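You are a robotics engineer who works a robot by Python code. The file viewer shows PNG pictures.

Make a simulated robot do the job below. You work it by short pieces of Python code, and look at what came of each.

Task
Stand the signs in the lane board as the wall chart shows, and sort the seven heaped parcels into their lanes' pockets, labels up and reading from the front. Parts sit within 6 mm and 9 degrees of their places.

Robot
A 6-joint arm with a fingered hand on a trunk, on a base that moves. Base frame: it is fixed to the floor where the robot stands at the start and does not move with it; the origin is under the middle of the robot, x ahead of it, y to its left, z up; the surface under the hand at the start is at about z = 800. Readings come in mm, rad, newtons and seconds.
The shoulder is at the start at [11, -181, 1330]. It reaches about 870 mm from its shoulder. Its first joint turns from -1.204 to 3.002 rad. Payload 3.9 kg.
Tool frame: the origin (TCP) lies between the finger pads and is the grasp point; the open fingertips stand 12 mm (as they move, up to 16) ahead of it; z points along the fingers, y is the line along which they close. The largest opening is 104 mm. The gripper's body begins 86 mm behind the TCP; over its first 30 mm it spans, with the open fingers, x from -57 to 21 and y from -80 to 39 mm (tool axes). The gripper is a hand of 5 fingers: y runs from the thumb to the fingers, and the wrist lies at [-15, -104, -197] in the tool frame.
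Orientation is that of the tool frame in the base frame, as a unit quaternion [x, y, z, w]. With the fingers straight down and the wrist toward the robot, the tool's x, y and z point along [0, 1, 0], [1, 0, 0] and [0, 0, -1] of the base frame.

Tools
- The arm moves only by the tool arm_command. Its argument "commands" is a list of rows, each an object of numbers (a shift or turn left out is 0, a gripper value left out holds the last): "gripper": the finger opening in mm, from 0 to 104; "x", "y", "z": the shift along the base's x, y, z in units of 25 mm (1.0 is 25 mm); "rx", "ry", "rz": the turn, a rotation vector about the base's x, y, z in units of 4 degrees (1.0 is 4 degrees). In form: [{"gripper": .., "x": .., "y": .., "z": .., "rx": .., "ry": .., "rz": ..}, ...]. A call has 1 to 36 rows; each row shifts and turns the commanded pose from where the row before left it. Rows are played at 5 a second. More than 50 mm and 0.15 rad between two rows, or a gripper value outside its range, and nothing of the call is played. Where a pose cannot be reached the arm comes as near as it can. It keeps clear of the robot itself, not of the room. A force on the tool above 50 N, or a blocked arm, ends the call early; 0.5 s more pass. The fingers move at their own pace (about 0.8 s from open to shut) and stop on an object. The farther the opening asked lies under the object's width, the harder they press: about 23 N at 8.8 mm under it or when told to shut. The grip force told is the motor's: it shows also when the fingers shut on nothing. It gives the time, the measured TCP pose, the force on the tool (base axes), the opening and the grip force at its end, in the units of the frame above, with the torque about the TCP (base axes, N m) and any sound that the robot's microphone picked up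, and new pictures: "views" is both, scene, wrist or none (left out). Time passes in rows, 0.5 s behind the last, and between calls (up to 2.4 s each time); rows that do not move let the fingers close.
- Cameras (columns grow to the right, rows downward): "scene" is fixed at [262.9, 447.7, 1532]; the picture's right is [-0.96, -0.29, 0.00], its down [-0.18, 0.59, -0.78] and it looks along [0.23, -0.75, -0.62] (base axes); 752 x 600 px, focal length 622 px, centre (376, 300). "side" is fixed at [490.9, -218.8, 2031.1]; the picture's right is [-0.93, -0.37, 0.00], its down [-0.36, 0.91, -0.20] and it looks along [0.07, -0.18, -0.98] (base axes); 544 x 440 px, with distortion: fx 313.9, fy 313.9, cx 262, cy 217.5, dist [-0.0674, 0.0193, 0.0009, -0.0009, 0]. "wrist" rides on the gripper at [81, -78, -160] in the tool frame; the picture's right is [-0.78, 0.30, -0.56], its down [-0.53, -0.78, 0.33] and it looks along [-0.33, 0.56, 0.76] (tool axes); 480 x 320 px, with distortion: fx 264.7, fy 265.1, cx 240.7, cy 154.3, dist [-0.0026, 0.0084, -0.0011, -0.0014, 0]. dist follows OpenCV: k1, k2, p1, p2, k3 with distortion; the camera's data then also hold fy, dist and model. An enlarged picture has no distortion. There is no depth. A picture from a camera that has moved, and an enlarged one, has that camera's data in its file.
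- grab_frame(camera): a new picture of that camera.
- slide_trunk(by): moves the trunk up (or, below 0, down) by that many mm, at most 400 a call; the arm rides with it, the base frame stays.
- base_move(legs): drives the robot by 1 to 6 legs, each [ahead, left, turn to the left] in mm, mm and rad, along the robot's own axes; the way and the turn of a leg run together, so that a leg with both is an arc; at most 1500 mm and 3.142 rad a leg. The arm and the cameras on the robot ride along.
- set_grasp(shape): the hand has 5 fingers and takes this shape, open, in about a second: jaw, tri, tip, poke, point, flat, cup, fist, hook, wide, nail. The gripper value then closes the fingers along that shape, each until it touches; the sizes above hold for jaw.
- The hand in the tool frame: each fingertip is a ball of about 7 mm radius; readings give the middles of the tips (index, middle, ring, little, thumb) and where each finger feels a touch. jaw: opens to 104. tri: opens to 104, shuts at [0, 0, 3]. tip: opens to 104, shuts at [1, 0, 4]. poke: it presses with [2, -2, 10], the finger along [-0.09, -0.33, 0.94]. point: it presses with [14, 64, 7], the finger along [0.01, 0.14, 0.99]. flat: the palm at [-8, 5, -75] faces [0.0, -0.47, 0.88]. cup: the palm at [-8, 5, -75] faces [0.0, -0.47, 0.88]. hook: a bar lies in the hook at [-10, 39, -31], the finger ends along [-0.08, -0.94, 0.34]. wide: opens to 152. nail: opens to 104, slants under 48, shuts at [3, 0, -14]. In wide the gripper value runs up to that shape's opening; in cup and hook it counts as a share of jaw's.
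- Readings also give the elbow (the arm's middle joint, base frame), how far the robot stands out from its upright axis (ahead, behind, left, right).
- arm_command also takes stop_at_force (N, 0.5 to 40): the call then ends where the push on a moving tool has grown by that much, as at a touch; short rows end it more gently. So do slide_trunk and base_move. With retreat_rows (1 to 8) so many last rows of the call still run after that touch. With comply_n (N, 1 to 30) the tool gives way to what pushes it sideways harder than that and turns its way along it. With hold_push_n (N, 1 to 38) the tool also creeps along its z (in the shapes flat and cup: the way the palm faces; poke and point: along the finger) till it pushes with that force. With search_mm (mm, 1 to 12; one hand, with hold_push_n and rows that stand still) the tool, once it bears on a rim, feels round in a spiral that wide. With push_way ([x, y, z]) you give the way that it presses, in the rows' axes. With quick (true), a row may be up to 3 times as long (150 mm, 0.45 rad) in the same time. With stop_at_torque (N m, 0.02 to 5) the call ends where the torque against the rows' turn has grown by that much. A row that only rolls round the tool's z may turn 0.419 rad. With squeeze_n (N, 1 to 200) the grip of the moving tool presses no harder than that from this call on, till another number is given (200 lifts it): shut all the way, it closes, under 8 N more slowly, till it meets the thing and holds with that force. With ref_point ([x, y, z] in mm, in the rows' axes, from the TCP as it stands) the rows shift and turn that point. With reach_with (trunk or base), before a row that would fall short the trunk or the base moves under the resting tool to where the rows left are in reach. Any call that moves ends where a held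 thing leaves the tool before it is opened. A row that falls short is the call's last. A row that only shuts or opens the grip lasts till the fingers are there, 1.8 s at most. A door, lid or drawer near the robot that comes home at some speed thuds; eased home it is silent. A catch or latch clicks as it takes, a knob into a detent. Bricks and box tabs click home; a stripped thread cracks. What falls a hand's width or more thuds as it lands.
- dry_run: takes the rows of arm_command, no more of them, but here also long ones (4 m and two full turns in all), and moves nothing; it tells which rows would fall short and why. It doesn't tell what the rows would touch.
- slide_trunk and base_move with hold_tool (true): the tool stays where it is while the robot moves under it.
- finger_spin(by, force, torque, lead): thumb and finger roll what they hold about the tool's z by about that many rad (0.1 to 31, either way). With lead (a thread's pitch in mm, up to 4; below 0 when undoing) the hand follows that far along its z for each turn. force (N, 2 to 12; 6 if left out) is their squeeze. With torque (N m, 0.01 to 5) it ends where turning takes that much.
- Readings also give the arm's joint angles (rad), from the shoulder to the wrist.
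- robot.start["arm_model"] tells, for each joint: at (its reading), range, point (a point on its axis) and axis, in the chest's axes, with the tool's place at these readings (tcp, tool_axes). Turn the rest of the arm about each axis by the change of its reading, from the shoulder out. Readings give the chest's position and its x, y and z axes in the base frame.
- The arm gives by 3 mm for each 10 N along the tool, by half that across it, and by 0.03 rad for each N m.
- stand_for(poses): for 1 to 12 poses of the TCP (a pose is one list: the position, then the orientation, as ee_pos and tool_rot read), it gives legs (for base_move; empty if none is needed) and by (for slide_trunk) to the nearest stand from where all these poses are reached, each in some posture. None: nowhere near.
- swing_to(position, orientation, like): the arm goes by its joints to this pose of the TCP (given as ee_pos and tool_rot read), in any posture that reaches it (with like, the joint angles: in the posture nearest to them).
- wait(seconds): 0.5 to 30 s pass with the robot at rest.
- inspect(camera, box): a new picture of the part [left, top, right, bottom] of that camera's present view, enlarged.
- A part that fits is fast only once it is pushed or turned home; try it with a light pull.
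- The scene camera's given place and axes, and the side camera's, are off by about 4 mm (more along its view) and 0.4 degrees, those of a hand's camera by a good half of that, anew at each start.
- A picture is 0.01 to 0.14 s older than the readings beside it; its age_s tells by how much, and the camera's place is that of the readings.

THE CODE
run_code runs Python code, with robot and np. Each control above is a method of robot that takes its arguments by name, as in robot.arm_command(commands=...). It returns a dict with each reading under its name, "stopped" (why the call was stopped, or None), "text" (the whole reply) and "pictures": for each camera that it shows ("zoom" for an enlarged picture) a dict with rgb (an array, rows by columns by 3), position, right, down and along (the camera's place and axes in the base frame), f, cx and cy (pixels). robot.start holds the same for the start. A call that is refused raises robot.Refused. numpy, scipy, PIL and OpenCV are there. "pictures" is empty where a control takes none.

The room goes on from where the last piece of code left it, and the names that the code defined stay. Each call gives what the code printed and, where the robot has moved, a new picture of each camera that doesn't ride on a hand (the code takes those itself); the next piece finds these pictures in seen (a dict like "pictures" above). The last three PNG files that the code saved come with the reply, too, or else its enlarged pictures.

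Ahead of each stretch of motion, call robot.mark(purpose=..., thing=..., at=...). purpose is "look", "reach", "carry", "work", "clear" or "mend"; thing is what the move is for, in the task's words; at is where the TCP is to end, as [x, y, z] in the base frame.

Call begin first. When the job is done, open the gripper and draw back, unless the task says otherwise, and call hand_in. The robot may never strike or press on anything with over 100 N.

Request:
begin()

```text
The code runs in /workdir/runs/start0.
t: 0.0
ee_pos: [437.9, -409.4, 1065.9]
tool_rot: [0.708, 0.707, 0.001, 0.0]
wrist_force: [-0.2, 0.7, -0.3]
moment: [0.0, 0.0, -0.01]
width: 103.5
finger_force: 0.0
shape: jaw
fingertips: [[5.4, 58.4, 2.9], [-11.3, 59.2, 3.5], [-27.9, 59.1, -0.8], [-43.7, 56.9, -19.8], [-0.1, -59.0, 2.1]]
joint angles: [-0.161, 1.368, 0.0, 2.131, 0.93, -1.004, 0.667]
elbow: [31.5, -504.5, 1257.6]
trunk travel left (down, up): [-432.0, 25.0]
robot x, y, heading: [-2.2, 4.6, 0.002]
stands out: [514.0, 284.0, 284.0, 584.0]
chest position: [-29.6, -4.7, 1328.8]
chest axes: [[1.0, 0.0, -0.0024], [0.0, 1.0, 0.0039], [0.0024, -0.0039, 1.0]]
at 0 s; pictures: scene, side
```

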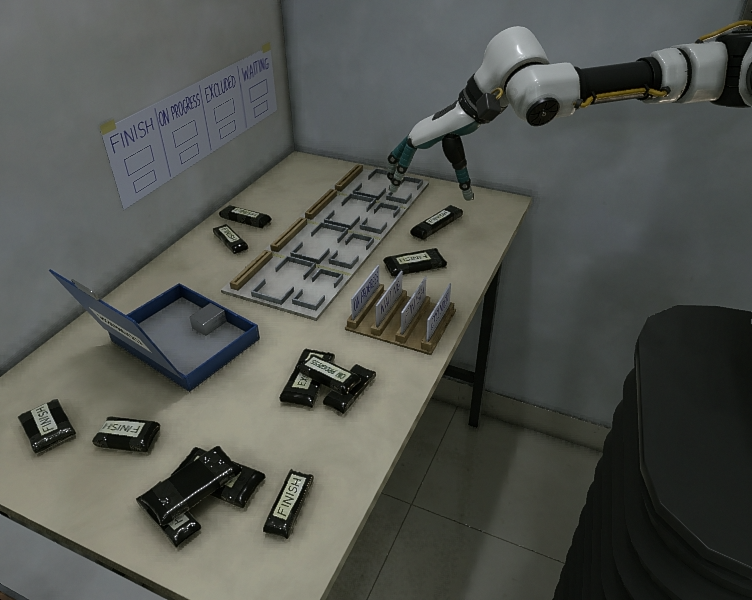

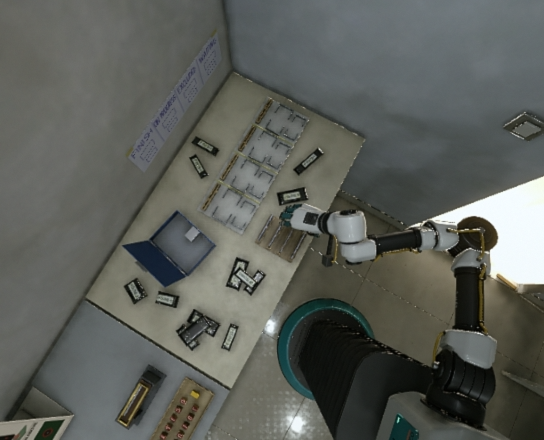

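```python
import numpy as np, cv2, json
from PIL import Image
print(robot.start.keys())
for k,v in robot.start.items():
    if k not in ('pictures','text'): print(k, v)
for c,p in robot.start['pictures'].items():
    print(c, {k:(v if k!='rgb' else v.shape) for k,v in p.items()})
def save(p,name):
    Image.fromarray(p['rgb'] if isinstance(p,dict) else p).save(name)
r=robot.inspect(camera='scene',box=[90,30,290,220]); print(r['text']); z=r['pictures']['zoom']; print({k:(v if k!='rgb' else v.shape) for k,v in z.items()}); save(z,'a.png')
r=robot.inspect(camera='scene',box=[210,150,450,330]); save(r['pictures']['zoom'],'b.png')
r=robot.inspect(camera='scene',box=[335,245,475,365]); save(r['pictures']['zoom'],'c.png')
```

```text
dict_keys(['stopped', 'text', 't', 'ee_pos', 'tool_rot', 'wrist_force', 'moment', 'width', 'finger_force', 'shape', 'fingertips', 'joint angles', 'elbow', 'trunk travel left (down, up)', 'robot x, y, heading', 'stands out', 'chest position', 'chest axes', 'pictures', 'arm_model'])
stopped None
t 0.0
ee_pos [437.9, -409.4, 1065.9]
tool_rot [0.708, 0.707, 0.001, 0.0]
wrist_force [-0.2, 0.7, -0.3]
moment [0.0, 0.0, -0.01]
width 103.5
finger_force 0.0
shape jaw
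fingertips [[5.4, 58.4, 2.9], [-11.3, 59.2, 3.5], [-27.9, 59.1, -0.8], [-43.7, 56.9, -19.8], [-0.1, -59.0, 2.1]]
joint angles [-0.161, 1.368, 0.0, 2.131, 0.93, -1.004, 0.667]
elbow [31.5, -504.5, 1257.6]
trunk travel left (down, up) [-432.0, 25.0]
robot x, y, heading [-2.2, 4.6, 0.002]
stands out [514.0, 284.0, 284.0, 584.0]
chest position [-29.6, -4.7, 1328.8]
chest axes [[1.0, 0.0, -0.0024], [0.0, 1.0, 0.0039], [0.0024, -0.0039, 1.0]]
arm_model {'at': [-0.15987, 1.36816, 0.0, 2.13175, 0.93009, -1.00374, 0.66619], 'range': [[-1.15192, 2.96706], [-0.40143, 2.56563], [0.0, 0.0], [0.03491, 2.51327], [-2.86234, 2.86234], [-2.00713, 2.00713], [-3.00197, 3.00197]], 'point': [[39.9, -106.4, 1.5], [39.9, -176.1, 1.8], [36.7, -273.4, -17.6], [58.7, -500.5, -67.5], [156.3, -474.8, -77.9], [362.5, -415.8, -61.0], [395.8, -416.1, -104.8]], 'axis': [[0.0, -1.0, 0.0039], [-0.9873, 0.0006, 0.1591], [0.0, 0.0, 0.0], [0.1559, -0.1975, 0.9678], [0.853, 0.521, -0.0311], [0.4924, -0.7837, 0.3785], [0.6039, -0.0054, -0.797]], 'slides': [False, False, False, False, False, False, False], 'tcp': [467.5, -402.1, -258.0], 'tool_axes': [[0.0002, 1.0, -0.0067], [1.0, -0.0002, 0.0027], [0.0027, -0.0067, -1.0]]}
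scene {'position': array([ 262.9,  447.7, 1532. ]), 'right': array([-0.9567, -0.291 ,  0.    ]), 'down': array([-0.1809,  0.5945, -0.7835]), 'along': array([ 0.228 , -0.7496, -0.6214]), 'f': 622.5, 'cx': 376.0, 'cy': 300.0, 'age_s': 0.094, 'rgb': (600, 752, 3)}
wrist {'position': array([ 358.9, -330.1, 1224.9]), 'right': array([ 0.2956, -0.7771,  0.5556]), 'down': array([-0.7776, -0.5337, -0.3326]), 'along': array([ 0.555 , -0.3337, -0.7619]), 'f': 264.7, 'cx': 240.7, 'cy': 154.3, 'fy': 265.1, 'dist': array([-0.0026,  0.0084, -0.0011, -0.0014,  0.    ]), 'model': 'radial', 'age_s': 0.026, 'rgb': (320, 480, 3)}
side {'position': array([ 490.9, -218.8, 2031.1]), 'right': array([-0.9298, -0.3682,  0.    ]), 'down': array([-0.361 ,  0.9118, -0.1958]), 'along': array([ 0.0721, -0.182 , -0.9806]), 'f': 313.9, 'cx': 262.0, 'cy': 217.5, 'fy': 313.9, 'dist': array([-0.0674,  0.0193,  0.0009, -0.0009,  0.    ]), 'model': 'radial', 'age_s': 0.084, 'rgb': (440, 544, 3)}
3.16 times; it has an f, cx and cy of its own
{'position': array([ 262.9,  447.7, 1532. ]), 'right': array([-0.9567, -0.291 ,  0.    ]), 'down': array([-0.1809,  0.5945, -0.7835]), 'along': array([ 0.228 , -0.7496, -0.6214]), 'f': 1965.9, 'cx': 963.4, 'cy': 852.6, 'age_s': 0.094, 'rgb': (600, 752, 3)}
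at 0 s; pictures: a.png, b.png, c.png
```

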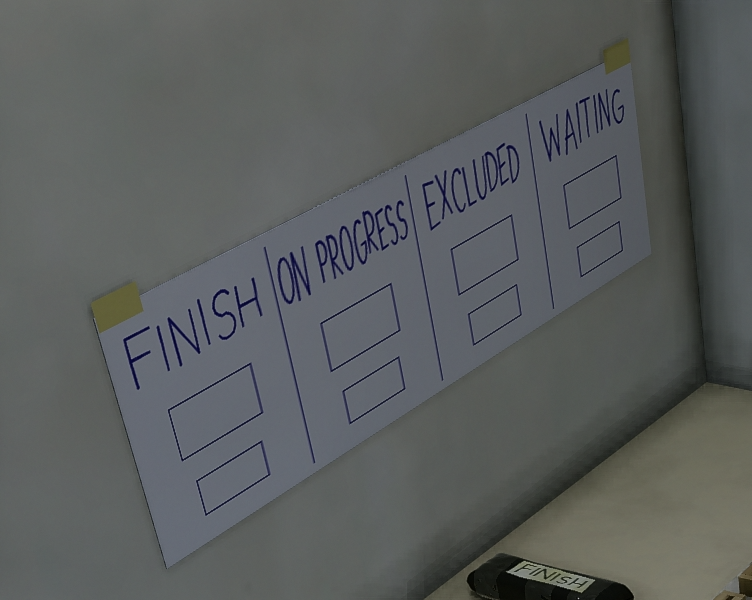

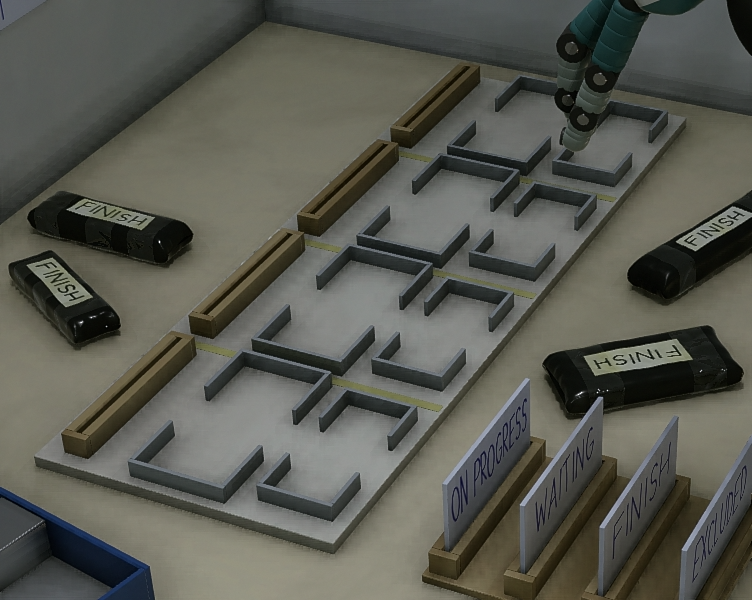

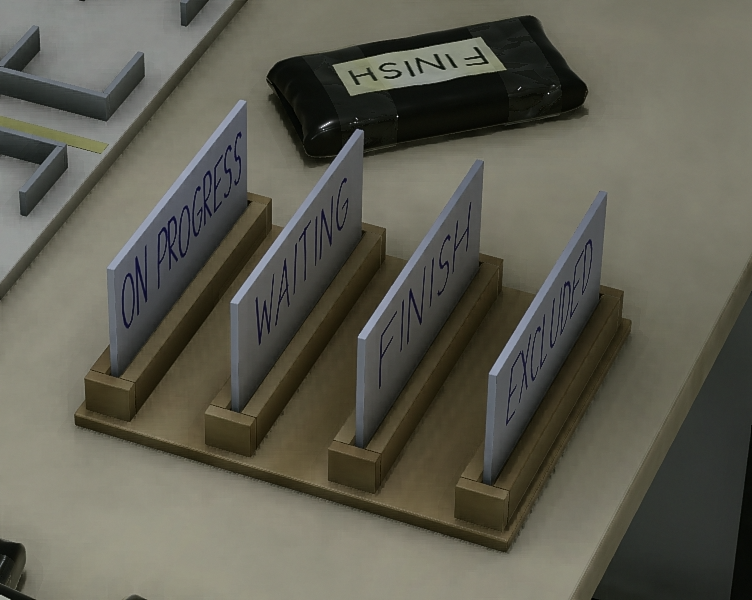

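```python
r=robot.inspect(camera='scene',box=[265,330,390,430]); save(r['pictures']['zoom'],'a.png')
r=robot.inspect(camera='scene',box=[125,430,285,558]); save(r['pictures']['zoom'],'b.png')
r=robot.inspect(camera='side',box=[160,245,290,360]); save(r['pictures']['zoom'],'c.png')
```

```text
at 0 s; pictures: a.png, b.png, c.png
```

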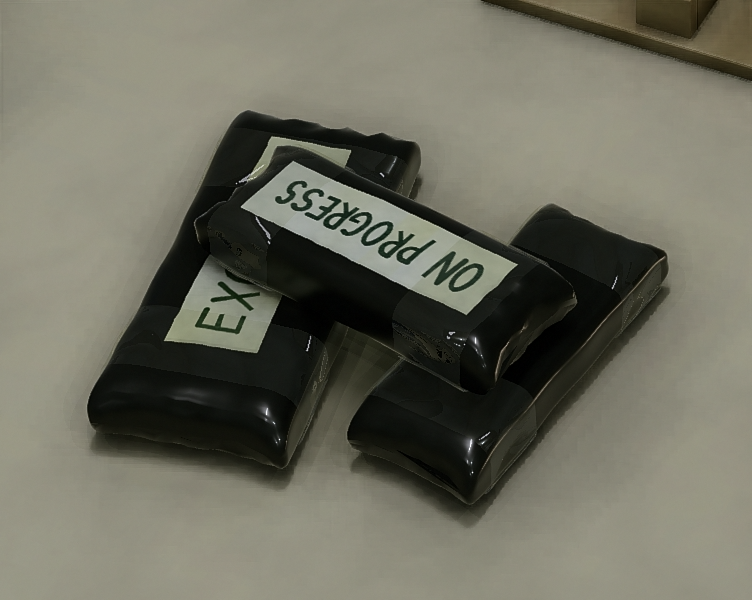

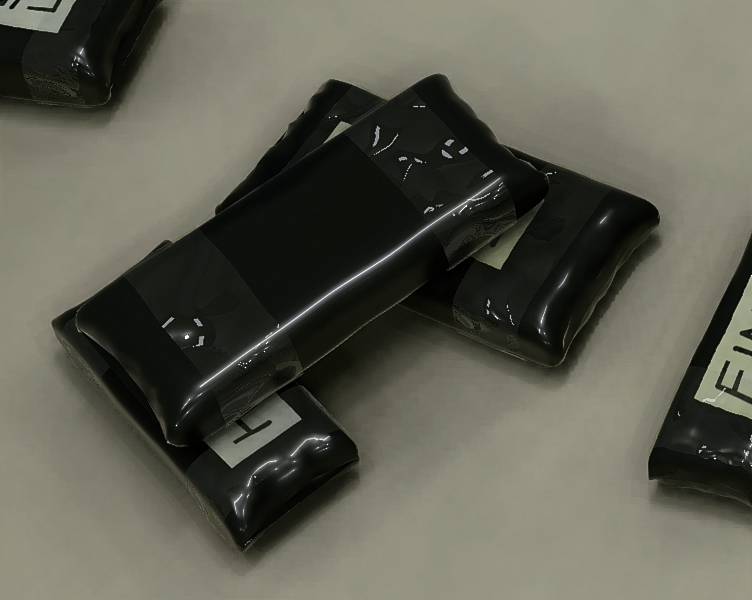

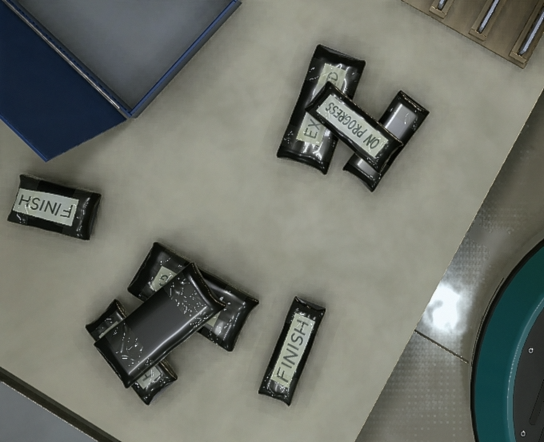

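```python
r=robot.inspect(camera='scene',box=[5,375,175,490]); save(r['pictures']['zoom'],'a.png')
r=robot.inspect(camera='scene',box=[220,440,345,550]); save(r['pictures']['zoom'],'b.png')
r=robot.inspect(camera='scene',box=[40,240,270,400]); save(r['pictures']['zoom'],'c.png')
```

```text
at 0 s; pictures: a.png, b.png, c.png
```

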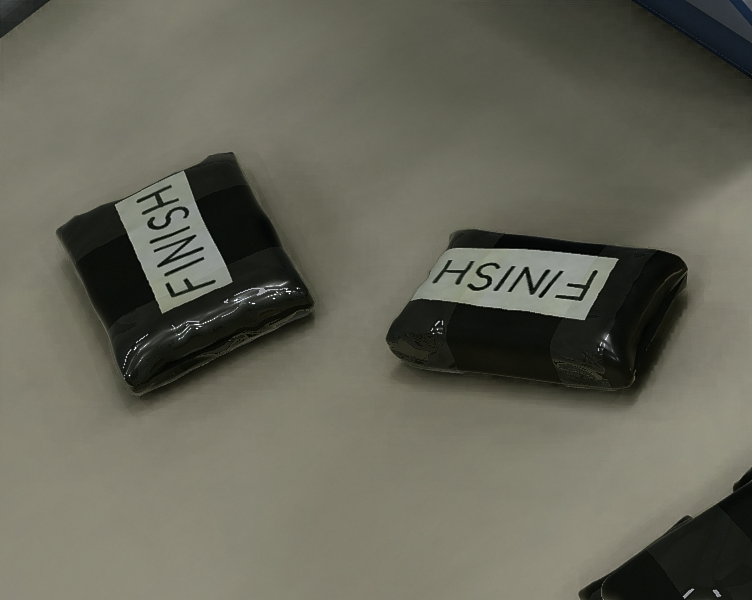

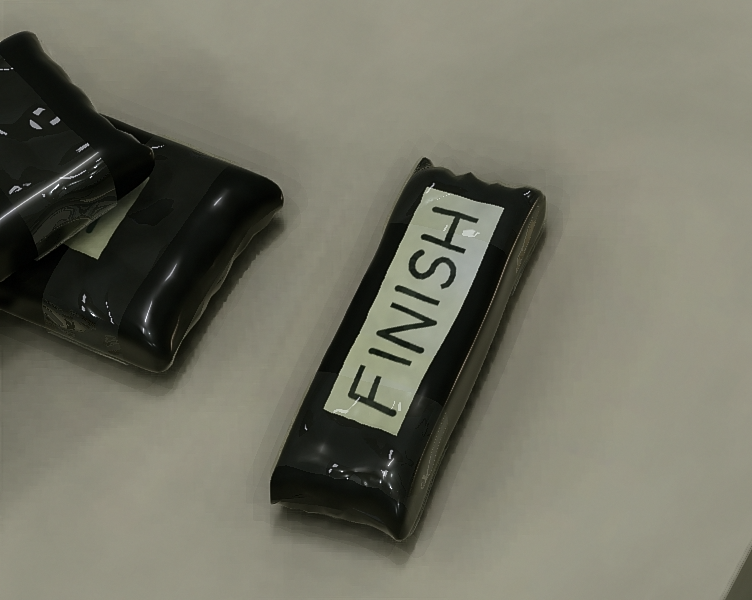

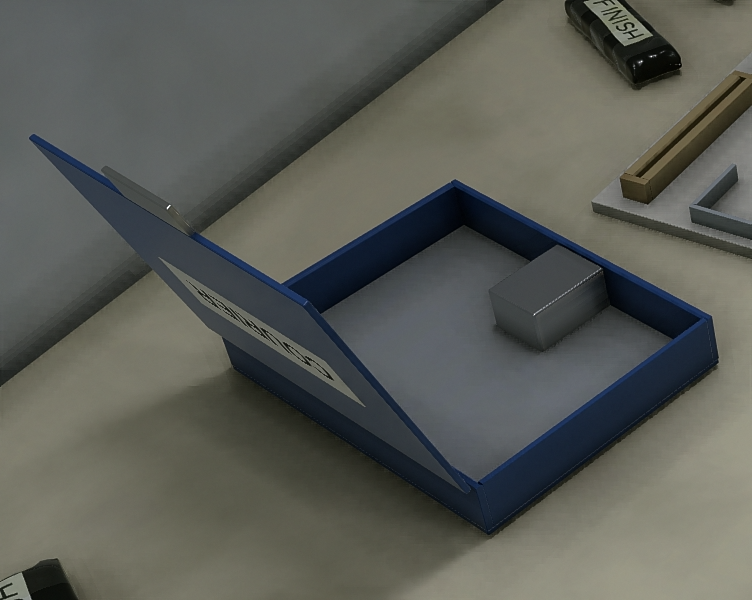

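```python
r=robot.inspect(camera='side',box=[180,85,340,245]); save(r['pictures']['zoom'],'a.png')
r=robot.inspect(camera='side',box=[80,180,320,400]); save(r['pictures']['zoom'],'b.png')
r=robot.grab_frame(camera='wrist'); save(r['pictures']['wrist'],'c.png')
```

```text
at 0 s; pictures: a.png, b.png, c.png
```

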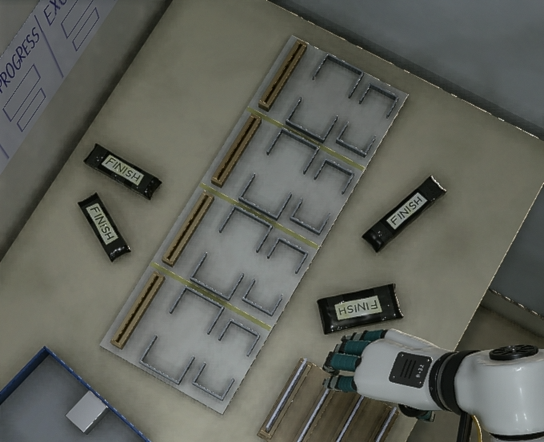

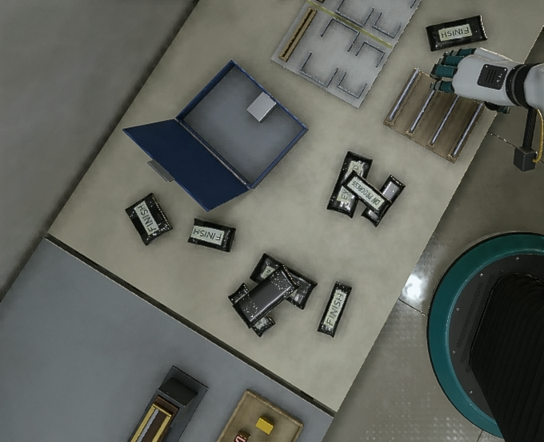

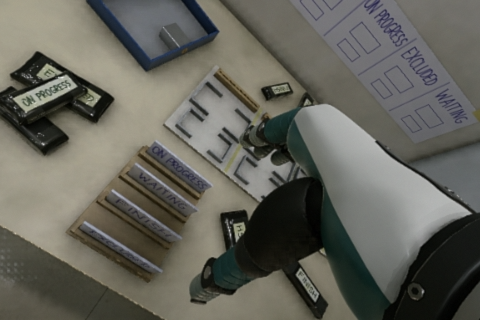

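```python
from scipy.spatial.transform import Rotation as Rot
def proj(p,P):
    P=np.asarray(P,float); d=P-np.asarray(p['position'])
    x=d@np.asarray(p['right']); y=d@np.asarray(p['down']); z=d@np.asarray(p['along'])
    x=x/z;y=y/z
    if p.get('dist') is not None:
        k1,k2,p1,p2,k3=p['dist']; r2=x*x+y*y; s=1+k1*r2+k2*r2*r2+k3*r2**3
        x,y=x*s+2*p1*x*y+p2*(r2+2*x*x), y*s+p1*(r2+2*y*y)+2*p2*x*y
    return np.stack([p['f']*x+p['cx'],p.get('fy',p['f'])*y+p['cy']],-1)
def ray(p,uv):
    u,v=uv
    x=(u-p['cx'])/p['f']; y=(v-p['cy'])/p.get('fy',p['f'])
    if p.get('dist') is not None:
        q=cv2.undistortPoints(np.array([[[u,v]]],float),np.array([[p['f'],0,p['cx']],[0,p.get('fy',p['f']),p['cy']],[0,0,1]]),np.array(p['dist'],float))
        x,y=q[0,0]
    d=x*np.asarray(p['right'])+y*np.asarray(p['down'])+np.asarray(p['along'])
    return np.asarray(p['position'],float),d/np.linalg.norm(d)
def onz(p,uv,z):
    o,d=ray(p,uv); return o+d*(z-o[2])/d[2]
def tri(obs):
    A=np.zeros((3,3));b=np.zeros(3); rs=[]
    for p,uv in obs:
        o,d=ray(p,uv); M=np.eye(3)-np.outer(d,d); A+=M;b+=M@o; rs.append((M,o))
    X=np.linalg.solve(A,b); return X,[float(np.linalg.norm(M@(X-o))) for M,o in rs]
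def zoom(cam,box): return robot.inspect(camera=cam,box=[int(b) for b in box])['pictures']['zoom']
def mosaic(cam,box,tile=None,s=5):
    # virtual high-res pinhole picture built from enlarged tiles
    return None
def ortho(p,x0,x1,y0,y1,z,s=1.0,grid=None,gain=1.0):
    # picture: up = +x, right = -y
    xs=np.arange(x1,x0,-1/s); ys=np.arange(y1,y0,-1/s)
    X,Y=np.meshgrid(xs,ys,indexing='ij')
    uv=proj(p,np.stack([X,Y,np.full_like(X,z)],-1)).astype(np.float32)
    im=cv2.remap(p['rgb'],uv[...,0],uv[...,1],cv2.INTER_CUBIC)
    im=np.clip(255*(im/255.)**(1/gain),0,255).astype(np.uint8)
    if grid:
        for x in np.arange(np.ceil(x0/grid)*grid,x1,grid):
            r=int(round((x1-x)*s)); cv2.line(im,(0,r),(12,r),(255,0,0),1); cv2.putText(im,str(int(x)),(14,r+4),0,0.4,(255,0,0),1)
        for y in np.arange(np.ceil(y0/grid)*grid,y1,grid):
            c=int(round((y1-y)*s)); cv2.line(im,(c,0),(c,12),(255,0,0),1); cv2.putText(im,str(int(y)),(c-12,24),0,0.4,(255,0,0),1)
    return im
S0=robot.start['pictures']
save(ortho(S0['scene'],200,1000,-1100,450,800,0.8,100,1.4),'a.png')
save(ortho(S0['side'],200,1000,-1100,450,800,0.8,100,1.4),'b.png')
```

```text
at 0 s; pictures: a.png, b.png
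```

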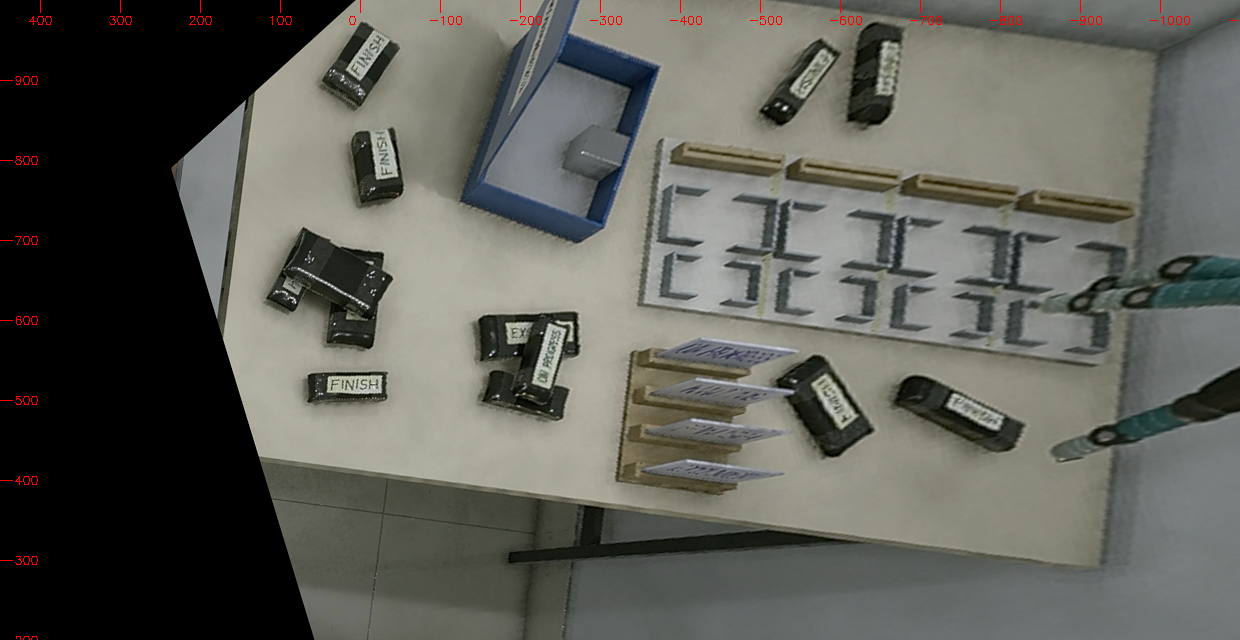

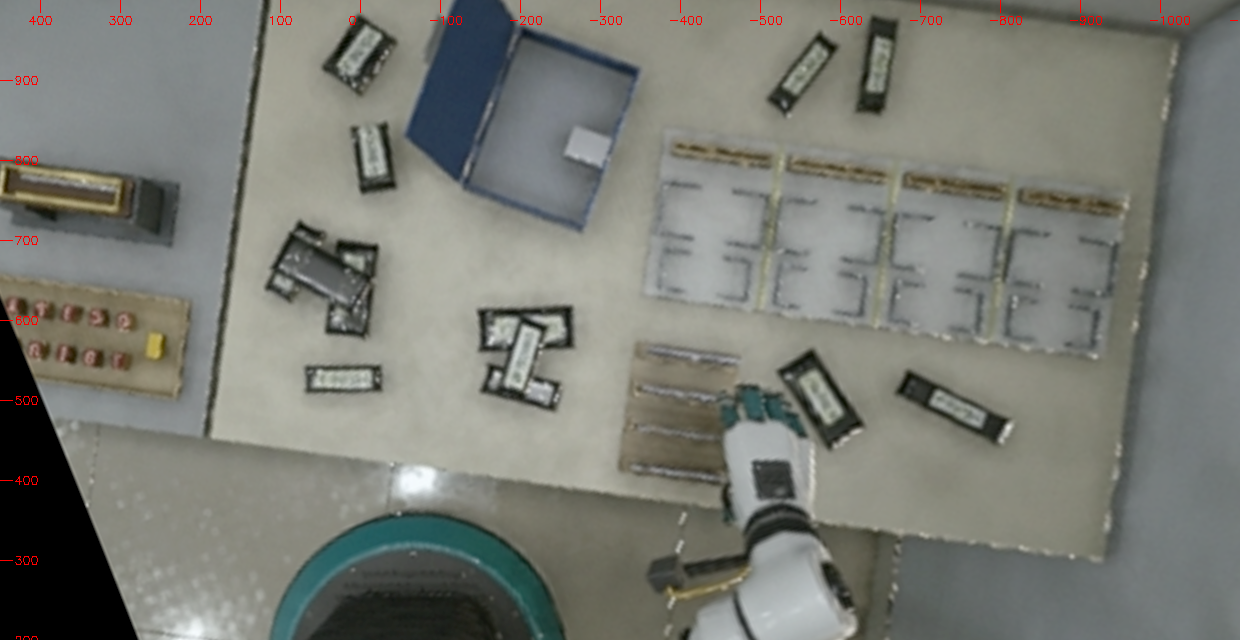

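```python
def br(im,g=1.8): return np.clip(255*(im/255.)**(1/g),0,255).astype(np.uint8)
z1=zoom('scene',[130,440,270,552]); 
save(ortho(z1,560,740,-60,140,818,5,20,1.8),'a.png')
z2=zoom('side',[168,300,244,360]);
save(ortho(z2,480,740,-60,140,818,4,20,1.8),'b.png')
save(br(zoom('scene',[135,480,225,552])['rgb']),'c.png')
```

```text
at 0 s; pictures: a.png, b.png, c.png
```

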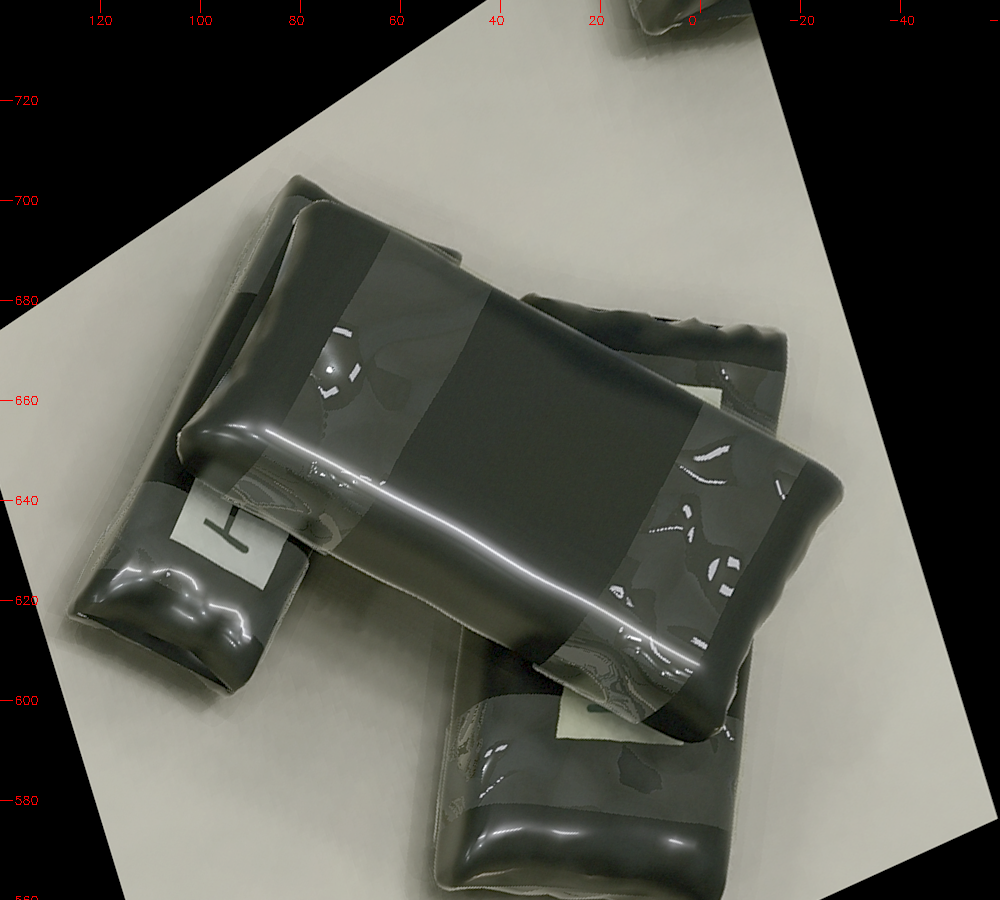

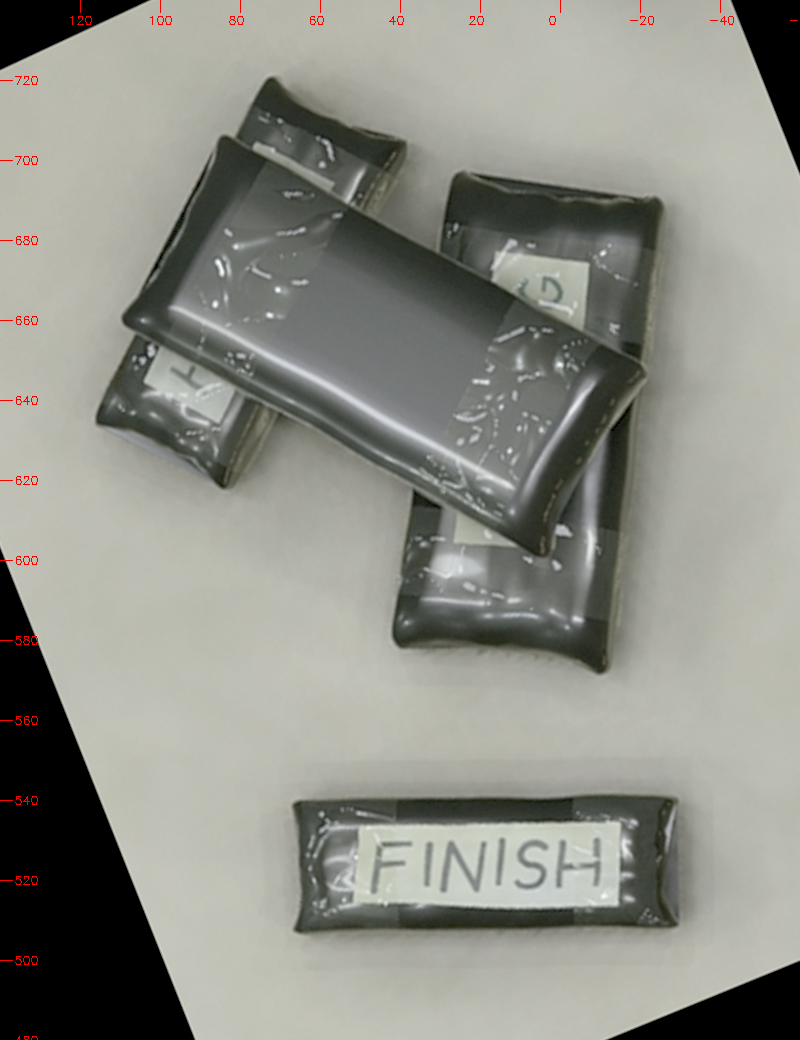

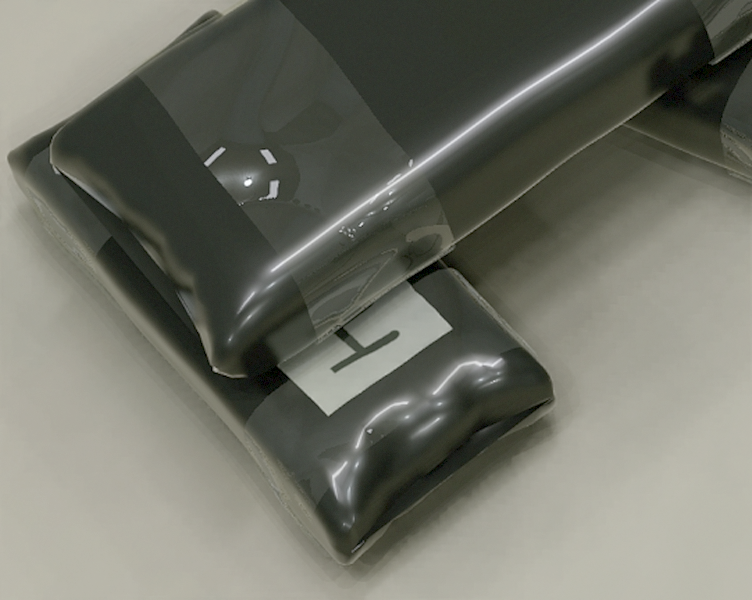

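```python
Z={}
Z['side_r']=zoom('side',[255,140,345,213])
Z['scene_r']=zoom('scene',[365,195,480,287])
Z['side_h1']=zoom('side',[205,240,295,313])
Z['scene_h1']=zoom('scene',[265,330,390,430])
a=ortho(Z['side_r'],420,580,-830,-500,810,3,20,1.8)
b=ortho(Z['scene_r'],420,580,-830,-500,810,3,20,1.8)
save(np.vstack([a,b]),'a.png')
a=ortho(Z['side_h1'],460,640,-290,-130,810,4,20,1.8)
b=ortho(Z['scene_h1'],460,640,-290,-130,810,4,20,1.8)
save(np.hstack([a,b]),'b.png')
save(br(Z['scene_r']['rgb'],1.4),'c.png')
```

```text
at 0 s; pictures: a.png, b.png, c.png
```

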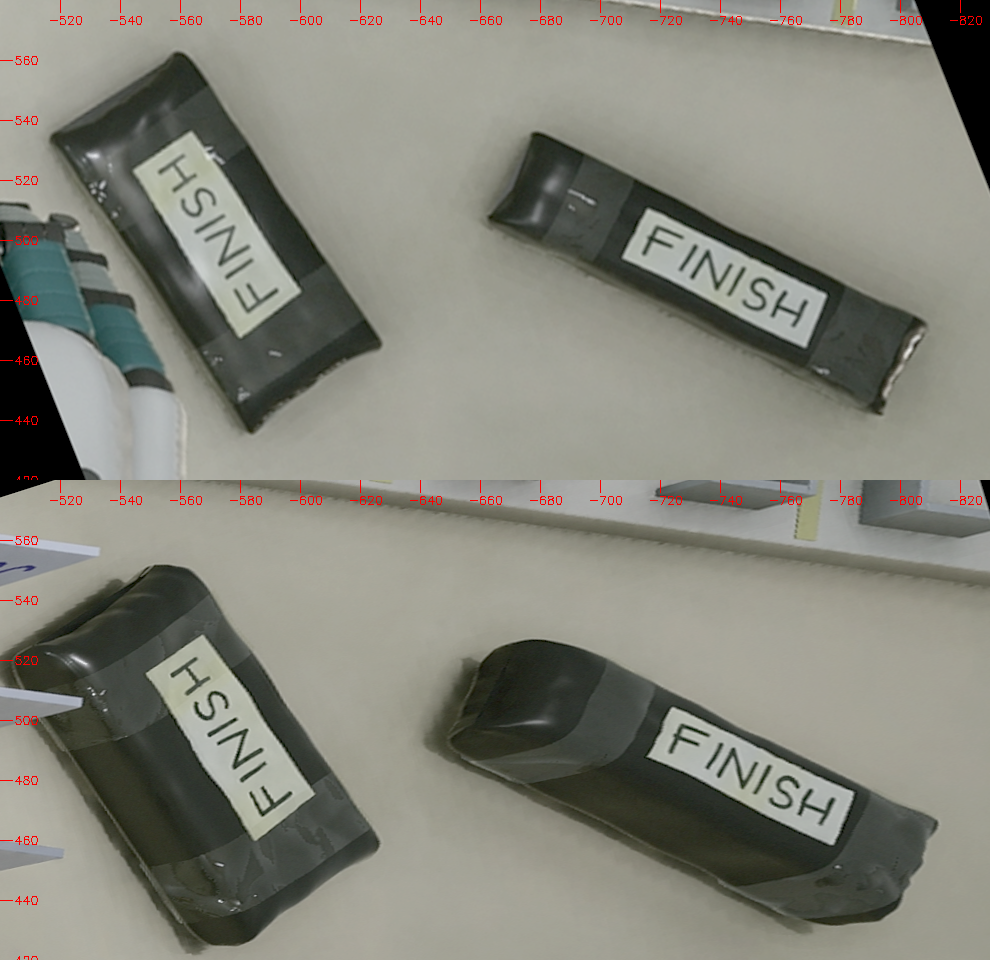

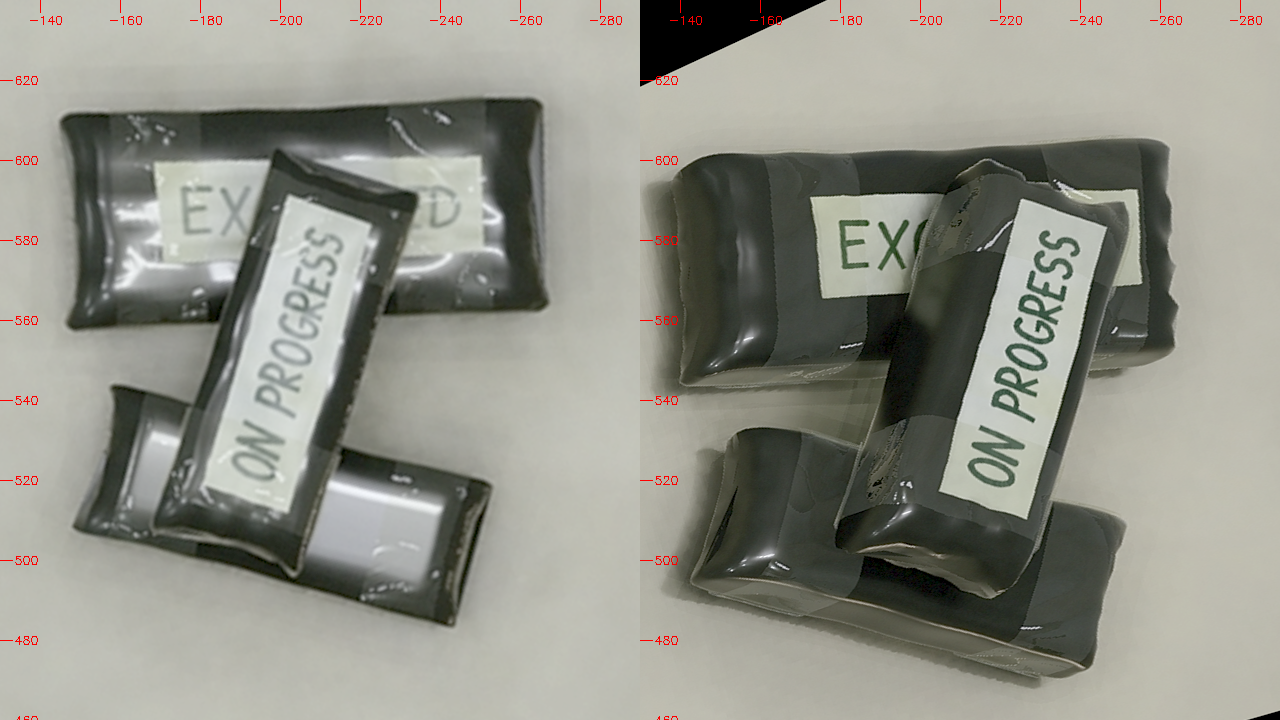

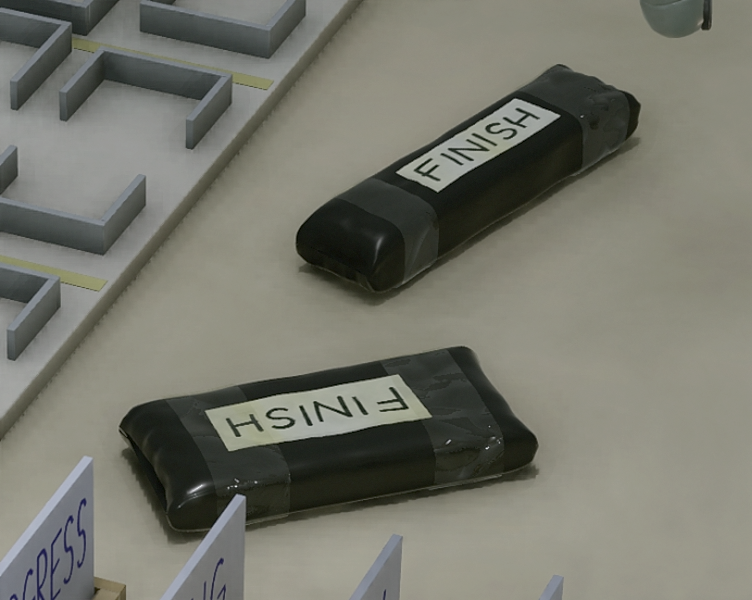

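```python
AM=robot.start['arm_model']
JI=[0,1,3,4,5,6]
AX=np.array(AM['axis'])[JI]; AX/=np.linalg.norm(AX,axis=1)[:,None]
PT=np.array(AM['point'])[JI]; Q0=np.array(AM['at'])[JI]; RG=np.array(AM['range'])[JI]
T0=np.array(AM['tcp']); R0=np.array(AM['tool_axes']).T
u,_,vt=np.linalg.svd(R0); R0=u@vt
def fk(q):
    R=np.eye(3); t=np.zeros(3); pts=[]; axs=[]
    for i in range(6):
        pts.append(R@PT[i]+t); axs.append(R@AX[i])
        Ri=Rot.from_rotvec(AX[i]*(q[i]-Q0[i])).as_matrix()
        t=R@(PT[i]-Ri@PT[i])+t; R=R@Ri
    return R@T0+t,R@R0,np.array(pts),np.array(axs)
p,R,pts,axs=fk(Q0); print(p,R); 
print([np.round(R0.T@(x-T0),1) for x in PT]); print([np.round(R0.T@a,3) for a in AX])
print(np.round(fk(np.zeros(6))[2]),np.round(fk(np.zeros(6))[3],2),fk(np.zeros(6))[:2])
save(br(zoom('side',[270,150,544,440])['rgb'],1.3),'a.png')
save(br(zoom('scene',[376,0,752,300])['rgb'],1.3),'b.png')
save(ortho(S0['side'],-700,1100,-1500,600,0,0.4,100,1.4),'c.png')
```

```text
[ 467.5 -402.1 -258. ] [[ 2.09039424e-04  9.99996335e-01  2.69925953e-03]
 [ 9.99977536e-01 -1.90950132e-04 -6.70009506e-03]
 [-6.69955508e-03  2.70059948e-03 -9.99973911e-01]]
[array([ 293.9, -427. , -262.6]), array([ 224.2, -426.9, -262.5]), array([ -99.8, -408.3, -190.9]), array([ -74. , -310.7, -180.4]), array([ -15. , -104.5, -197.2]), array([ -15. ,  -71.3, -153.3])]
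[array([-1.   ,  0.   ,  0.003]), array([-0.001, -0.987, -0.162]), array([-0.204,  0.159, -0.966]), array([0.521, 0.853, 0.03 ]), array([-0.786,  0.494, -0.372]), array([0.   , 0.602, 0.799])]
[[  40. -106.    2.]
 [  40. -176.    2.]
 [  70. -177. -329.]
 [  40. -178. -426.]
 [  40. -240. -632.]
 [  40. -241. -687.]] [[ 0. -1.  0.]
 [-1. -0. -0.]
 [ 0. -1.  0.]
 [ 0. -0. -1.]
 [ 0. -1.  0.]
 [ 0. -0. -1.]] (array([   4.57697605, -226.14928542, -852.34499034]), array([[-2.08981828e-04,  7.98685173e-01, -6.01749077e-01],
       [ 9.99992311e-01, -2.18950656e-03, -3.25336045e-03],
       [-3.91594431e-03, -6.01745130e-01, -7.98678574e-01]]))
at 0 s; pictures: a.png, b.png, c.png
```

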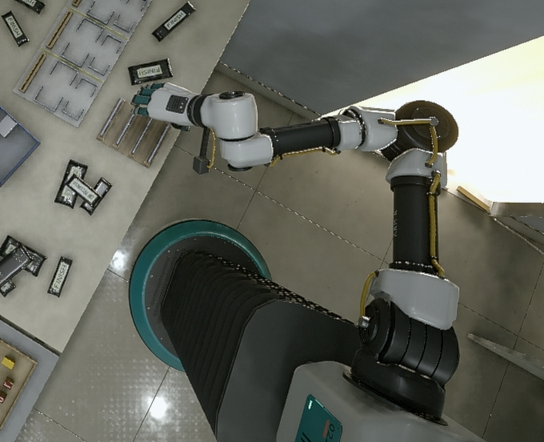

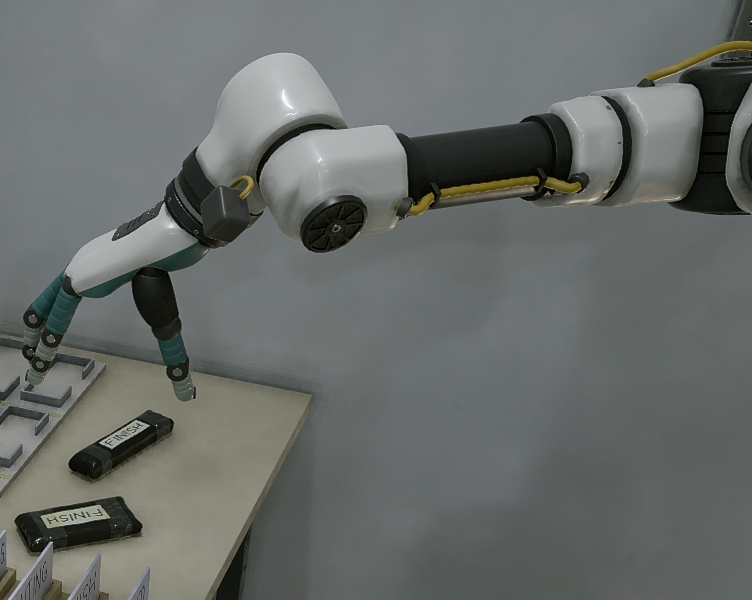

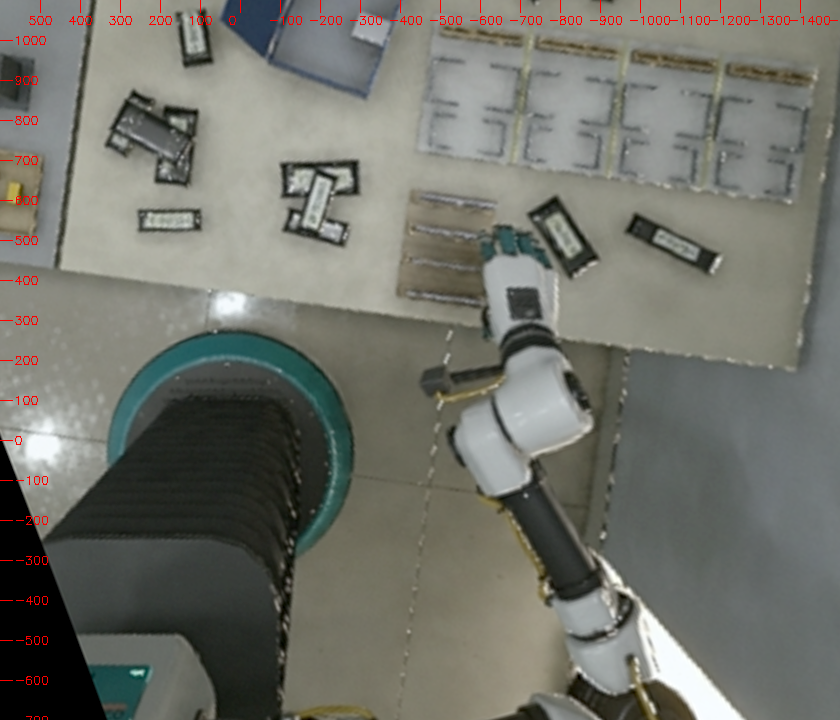

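```python
Z['sc_b1']=zoom('scene',[215,235,340,335])
Z['si_b1']=zoom('side',[190,170,280,243])
Z['sc_b4']=zoom('scene',[315,150,440,250])
Z['si_b4']=zoom('side',[235,88,325,161])
def up(p,k=2,g=1.3): return cv2.resize(br(p['rgb'],g),None,fx=k,fy=k,interpolation=cv2.INTER_CUBIC)
save(up(Z['sc_b1']),'a.png'); save(up(Z['si_b1']),'b.png'); save(up(Z['sc_b4']),'c.png')
```

```text
at 0 s; pictures: a.png, b.png, c.png
```

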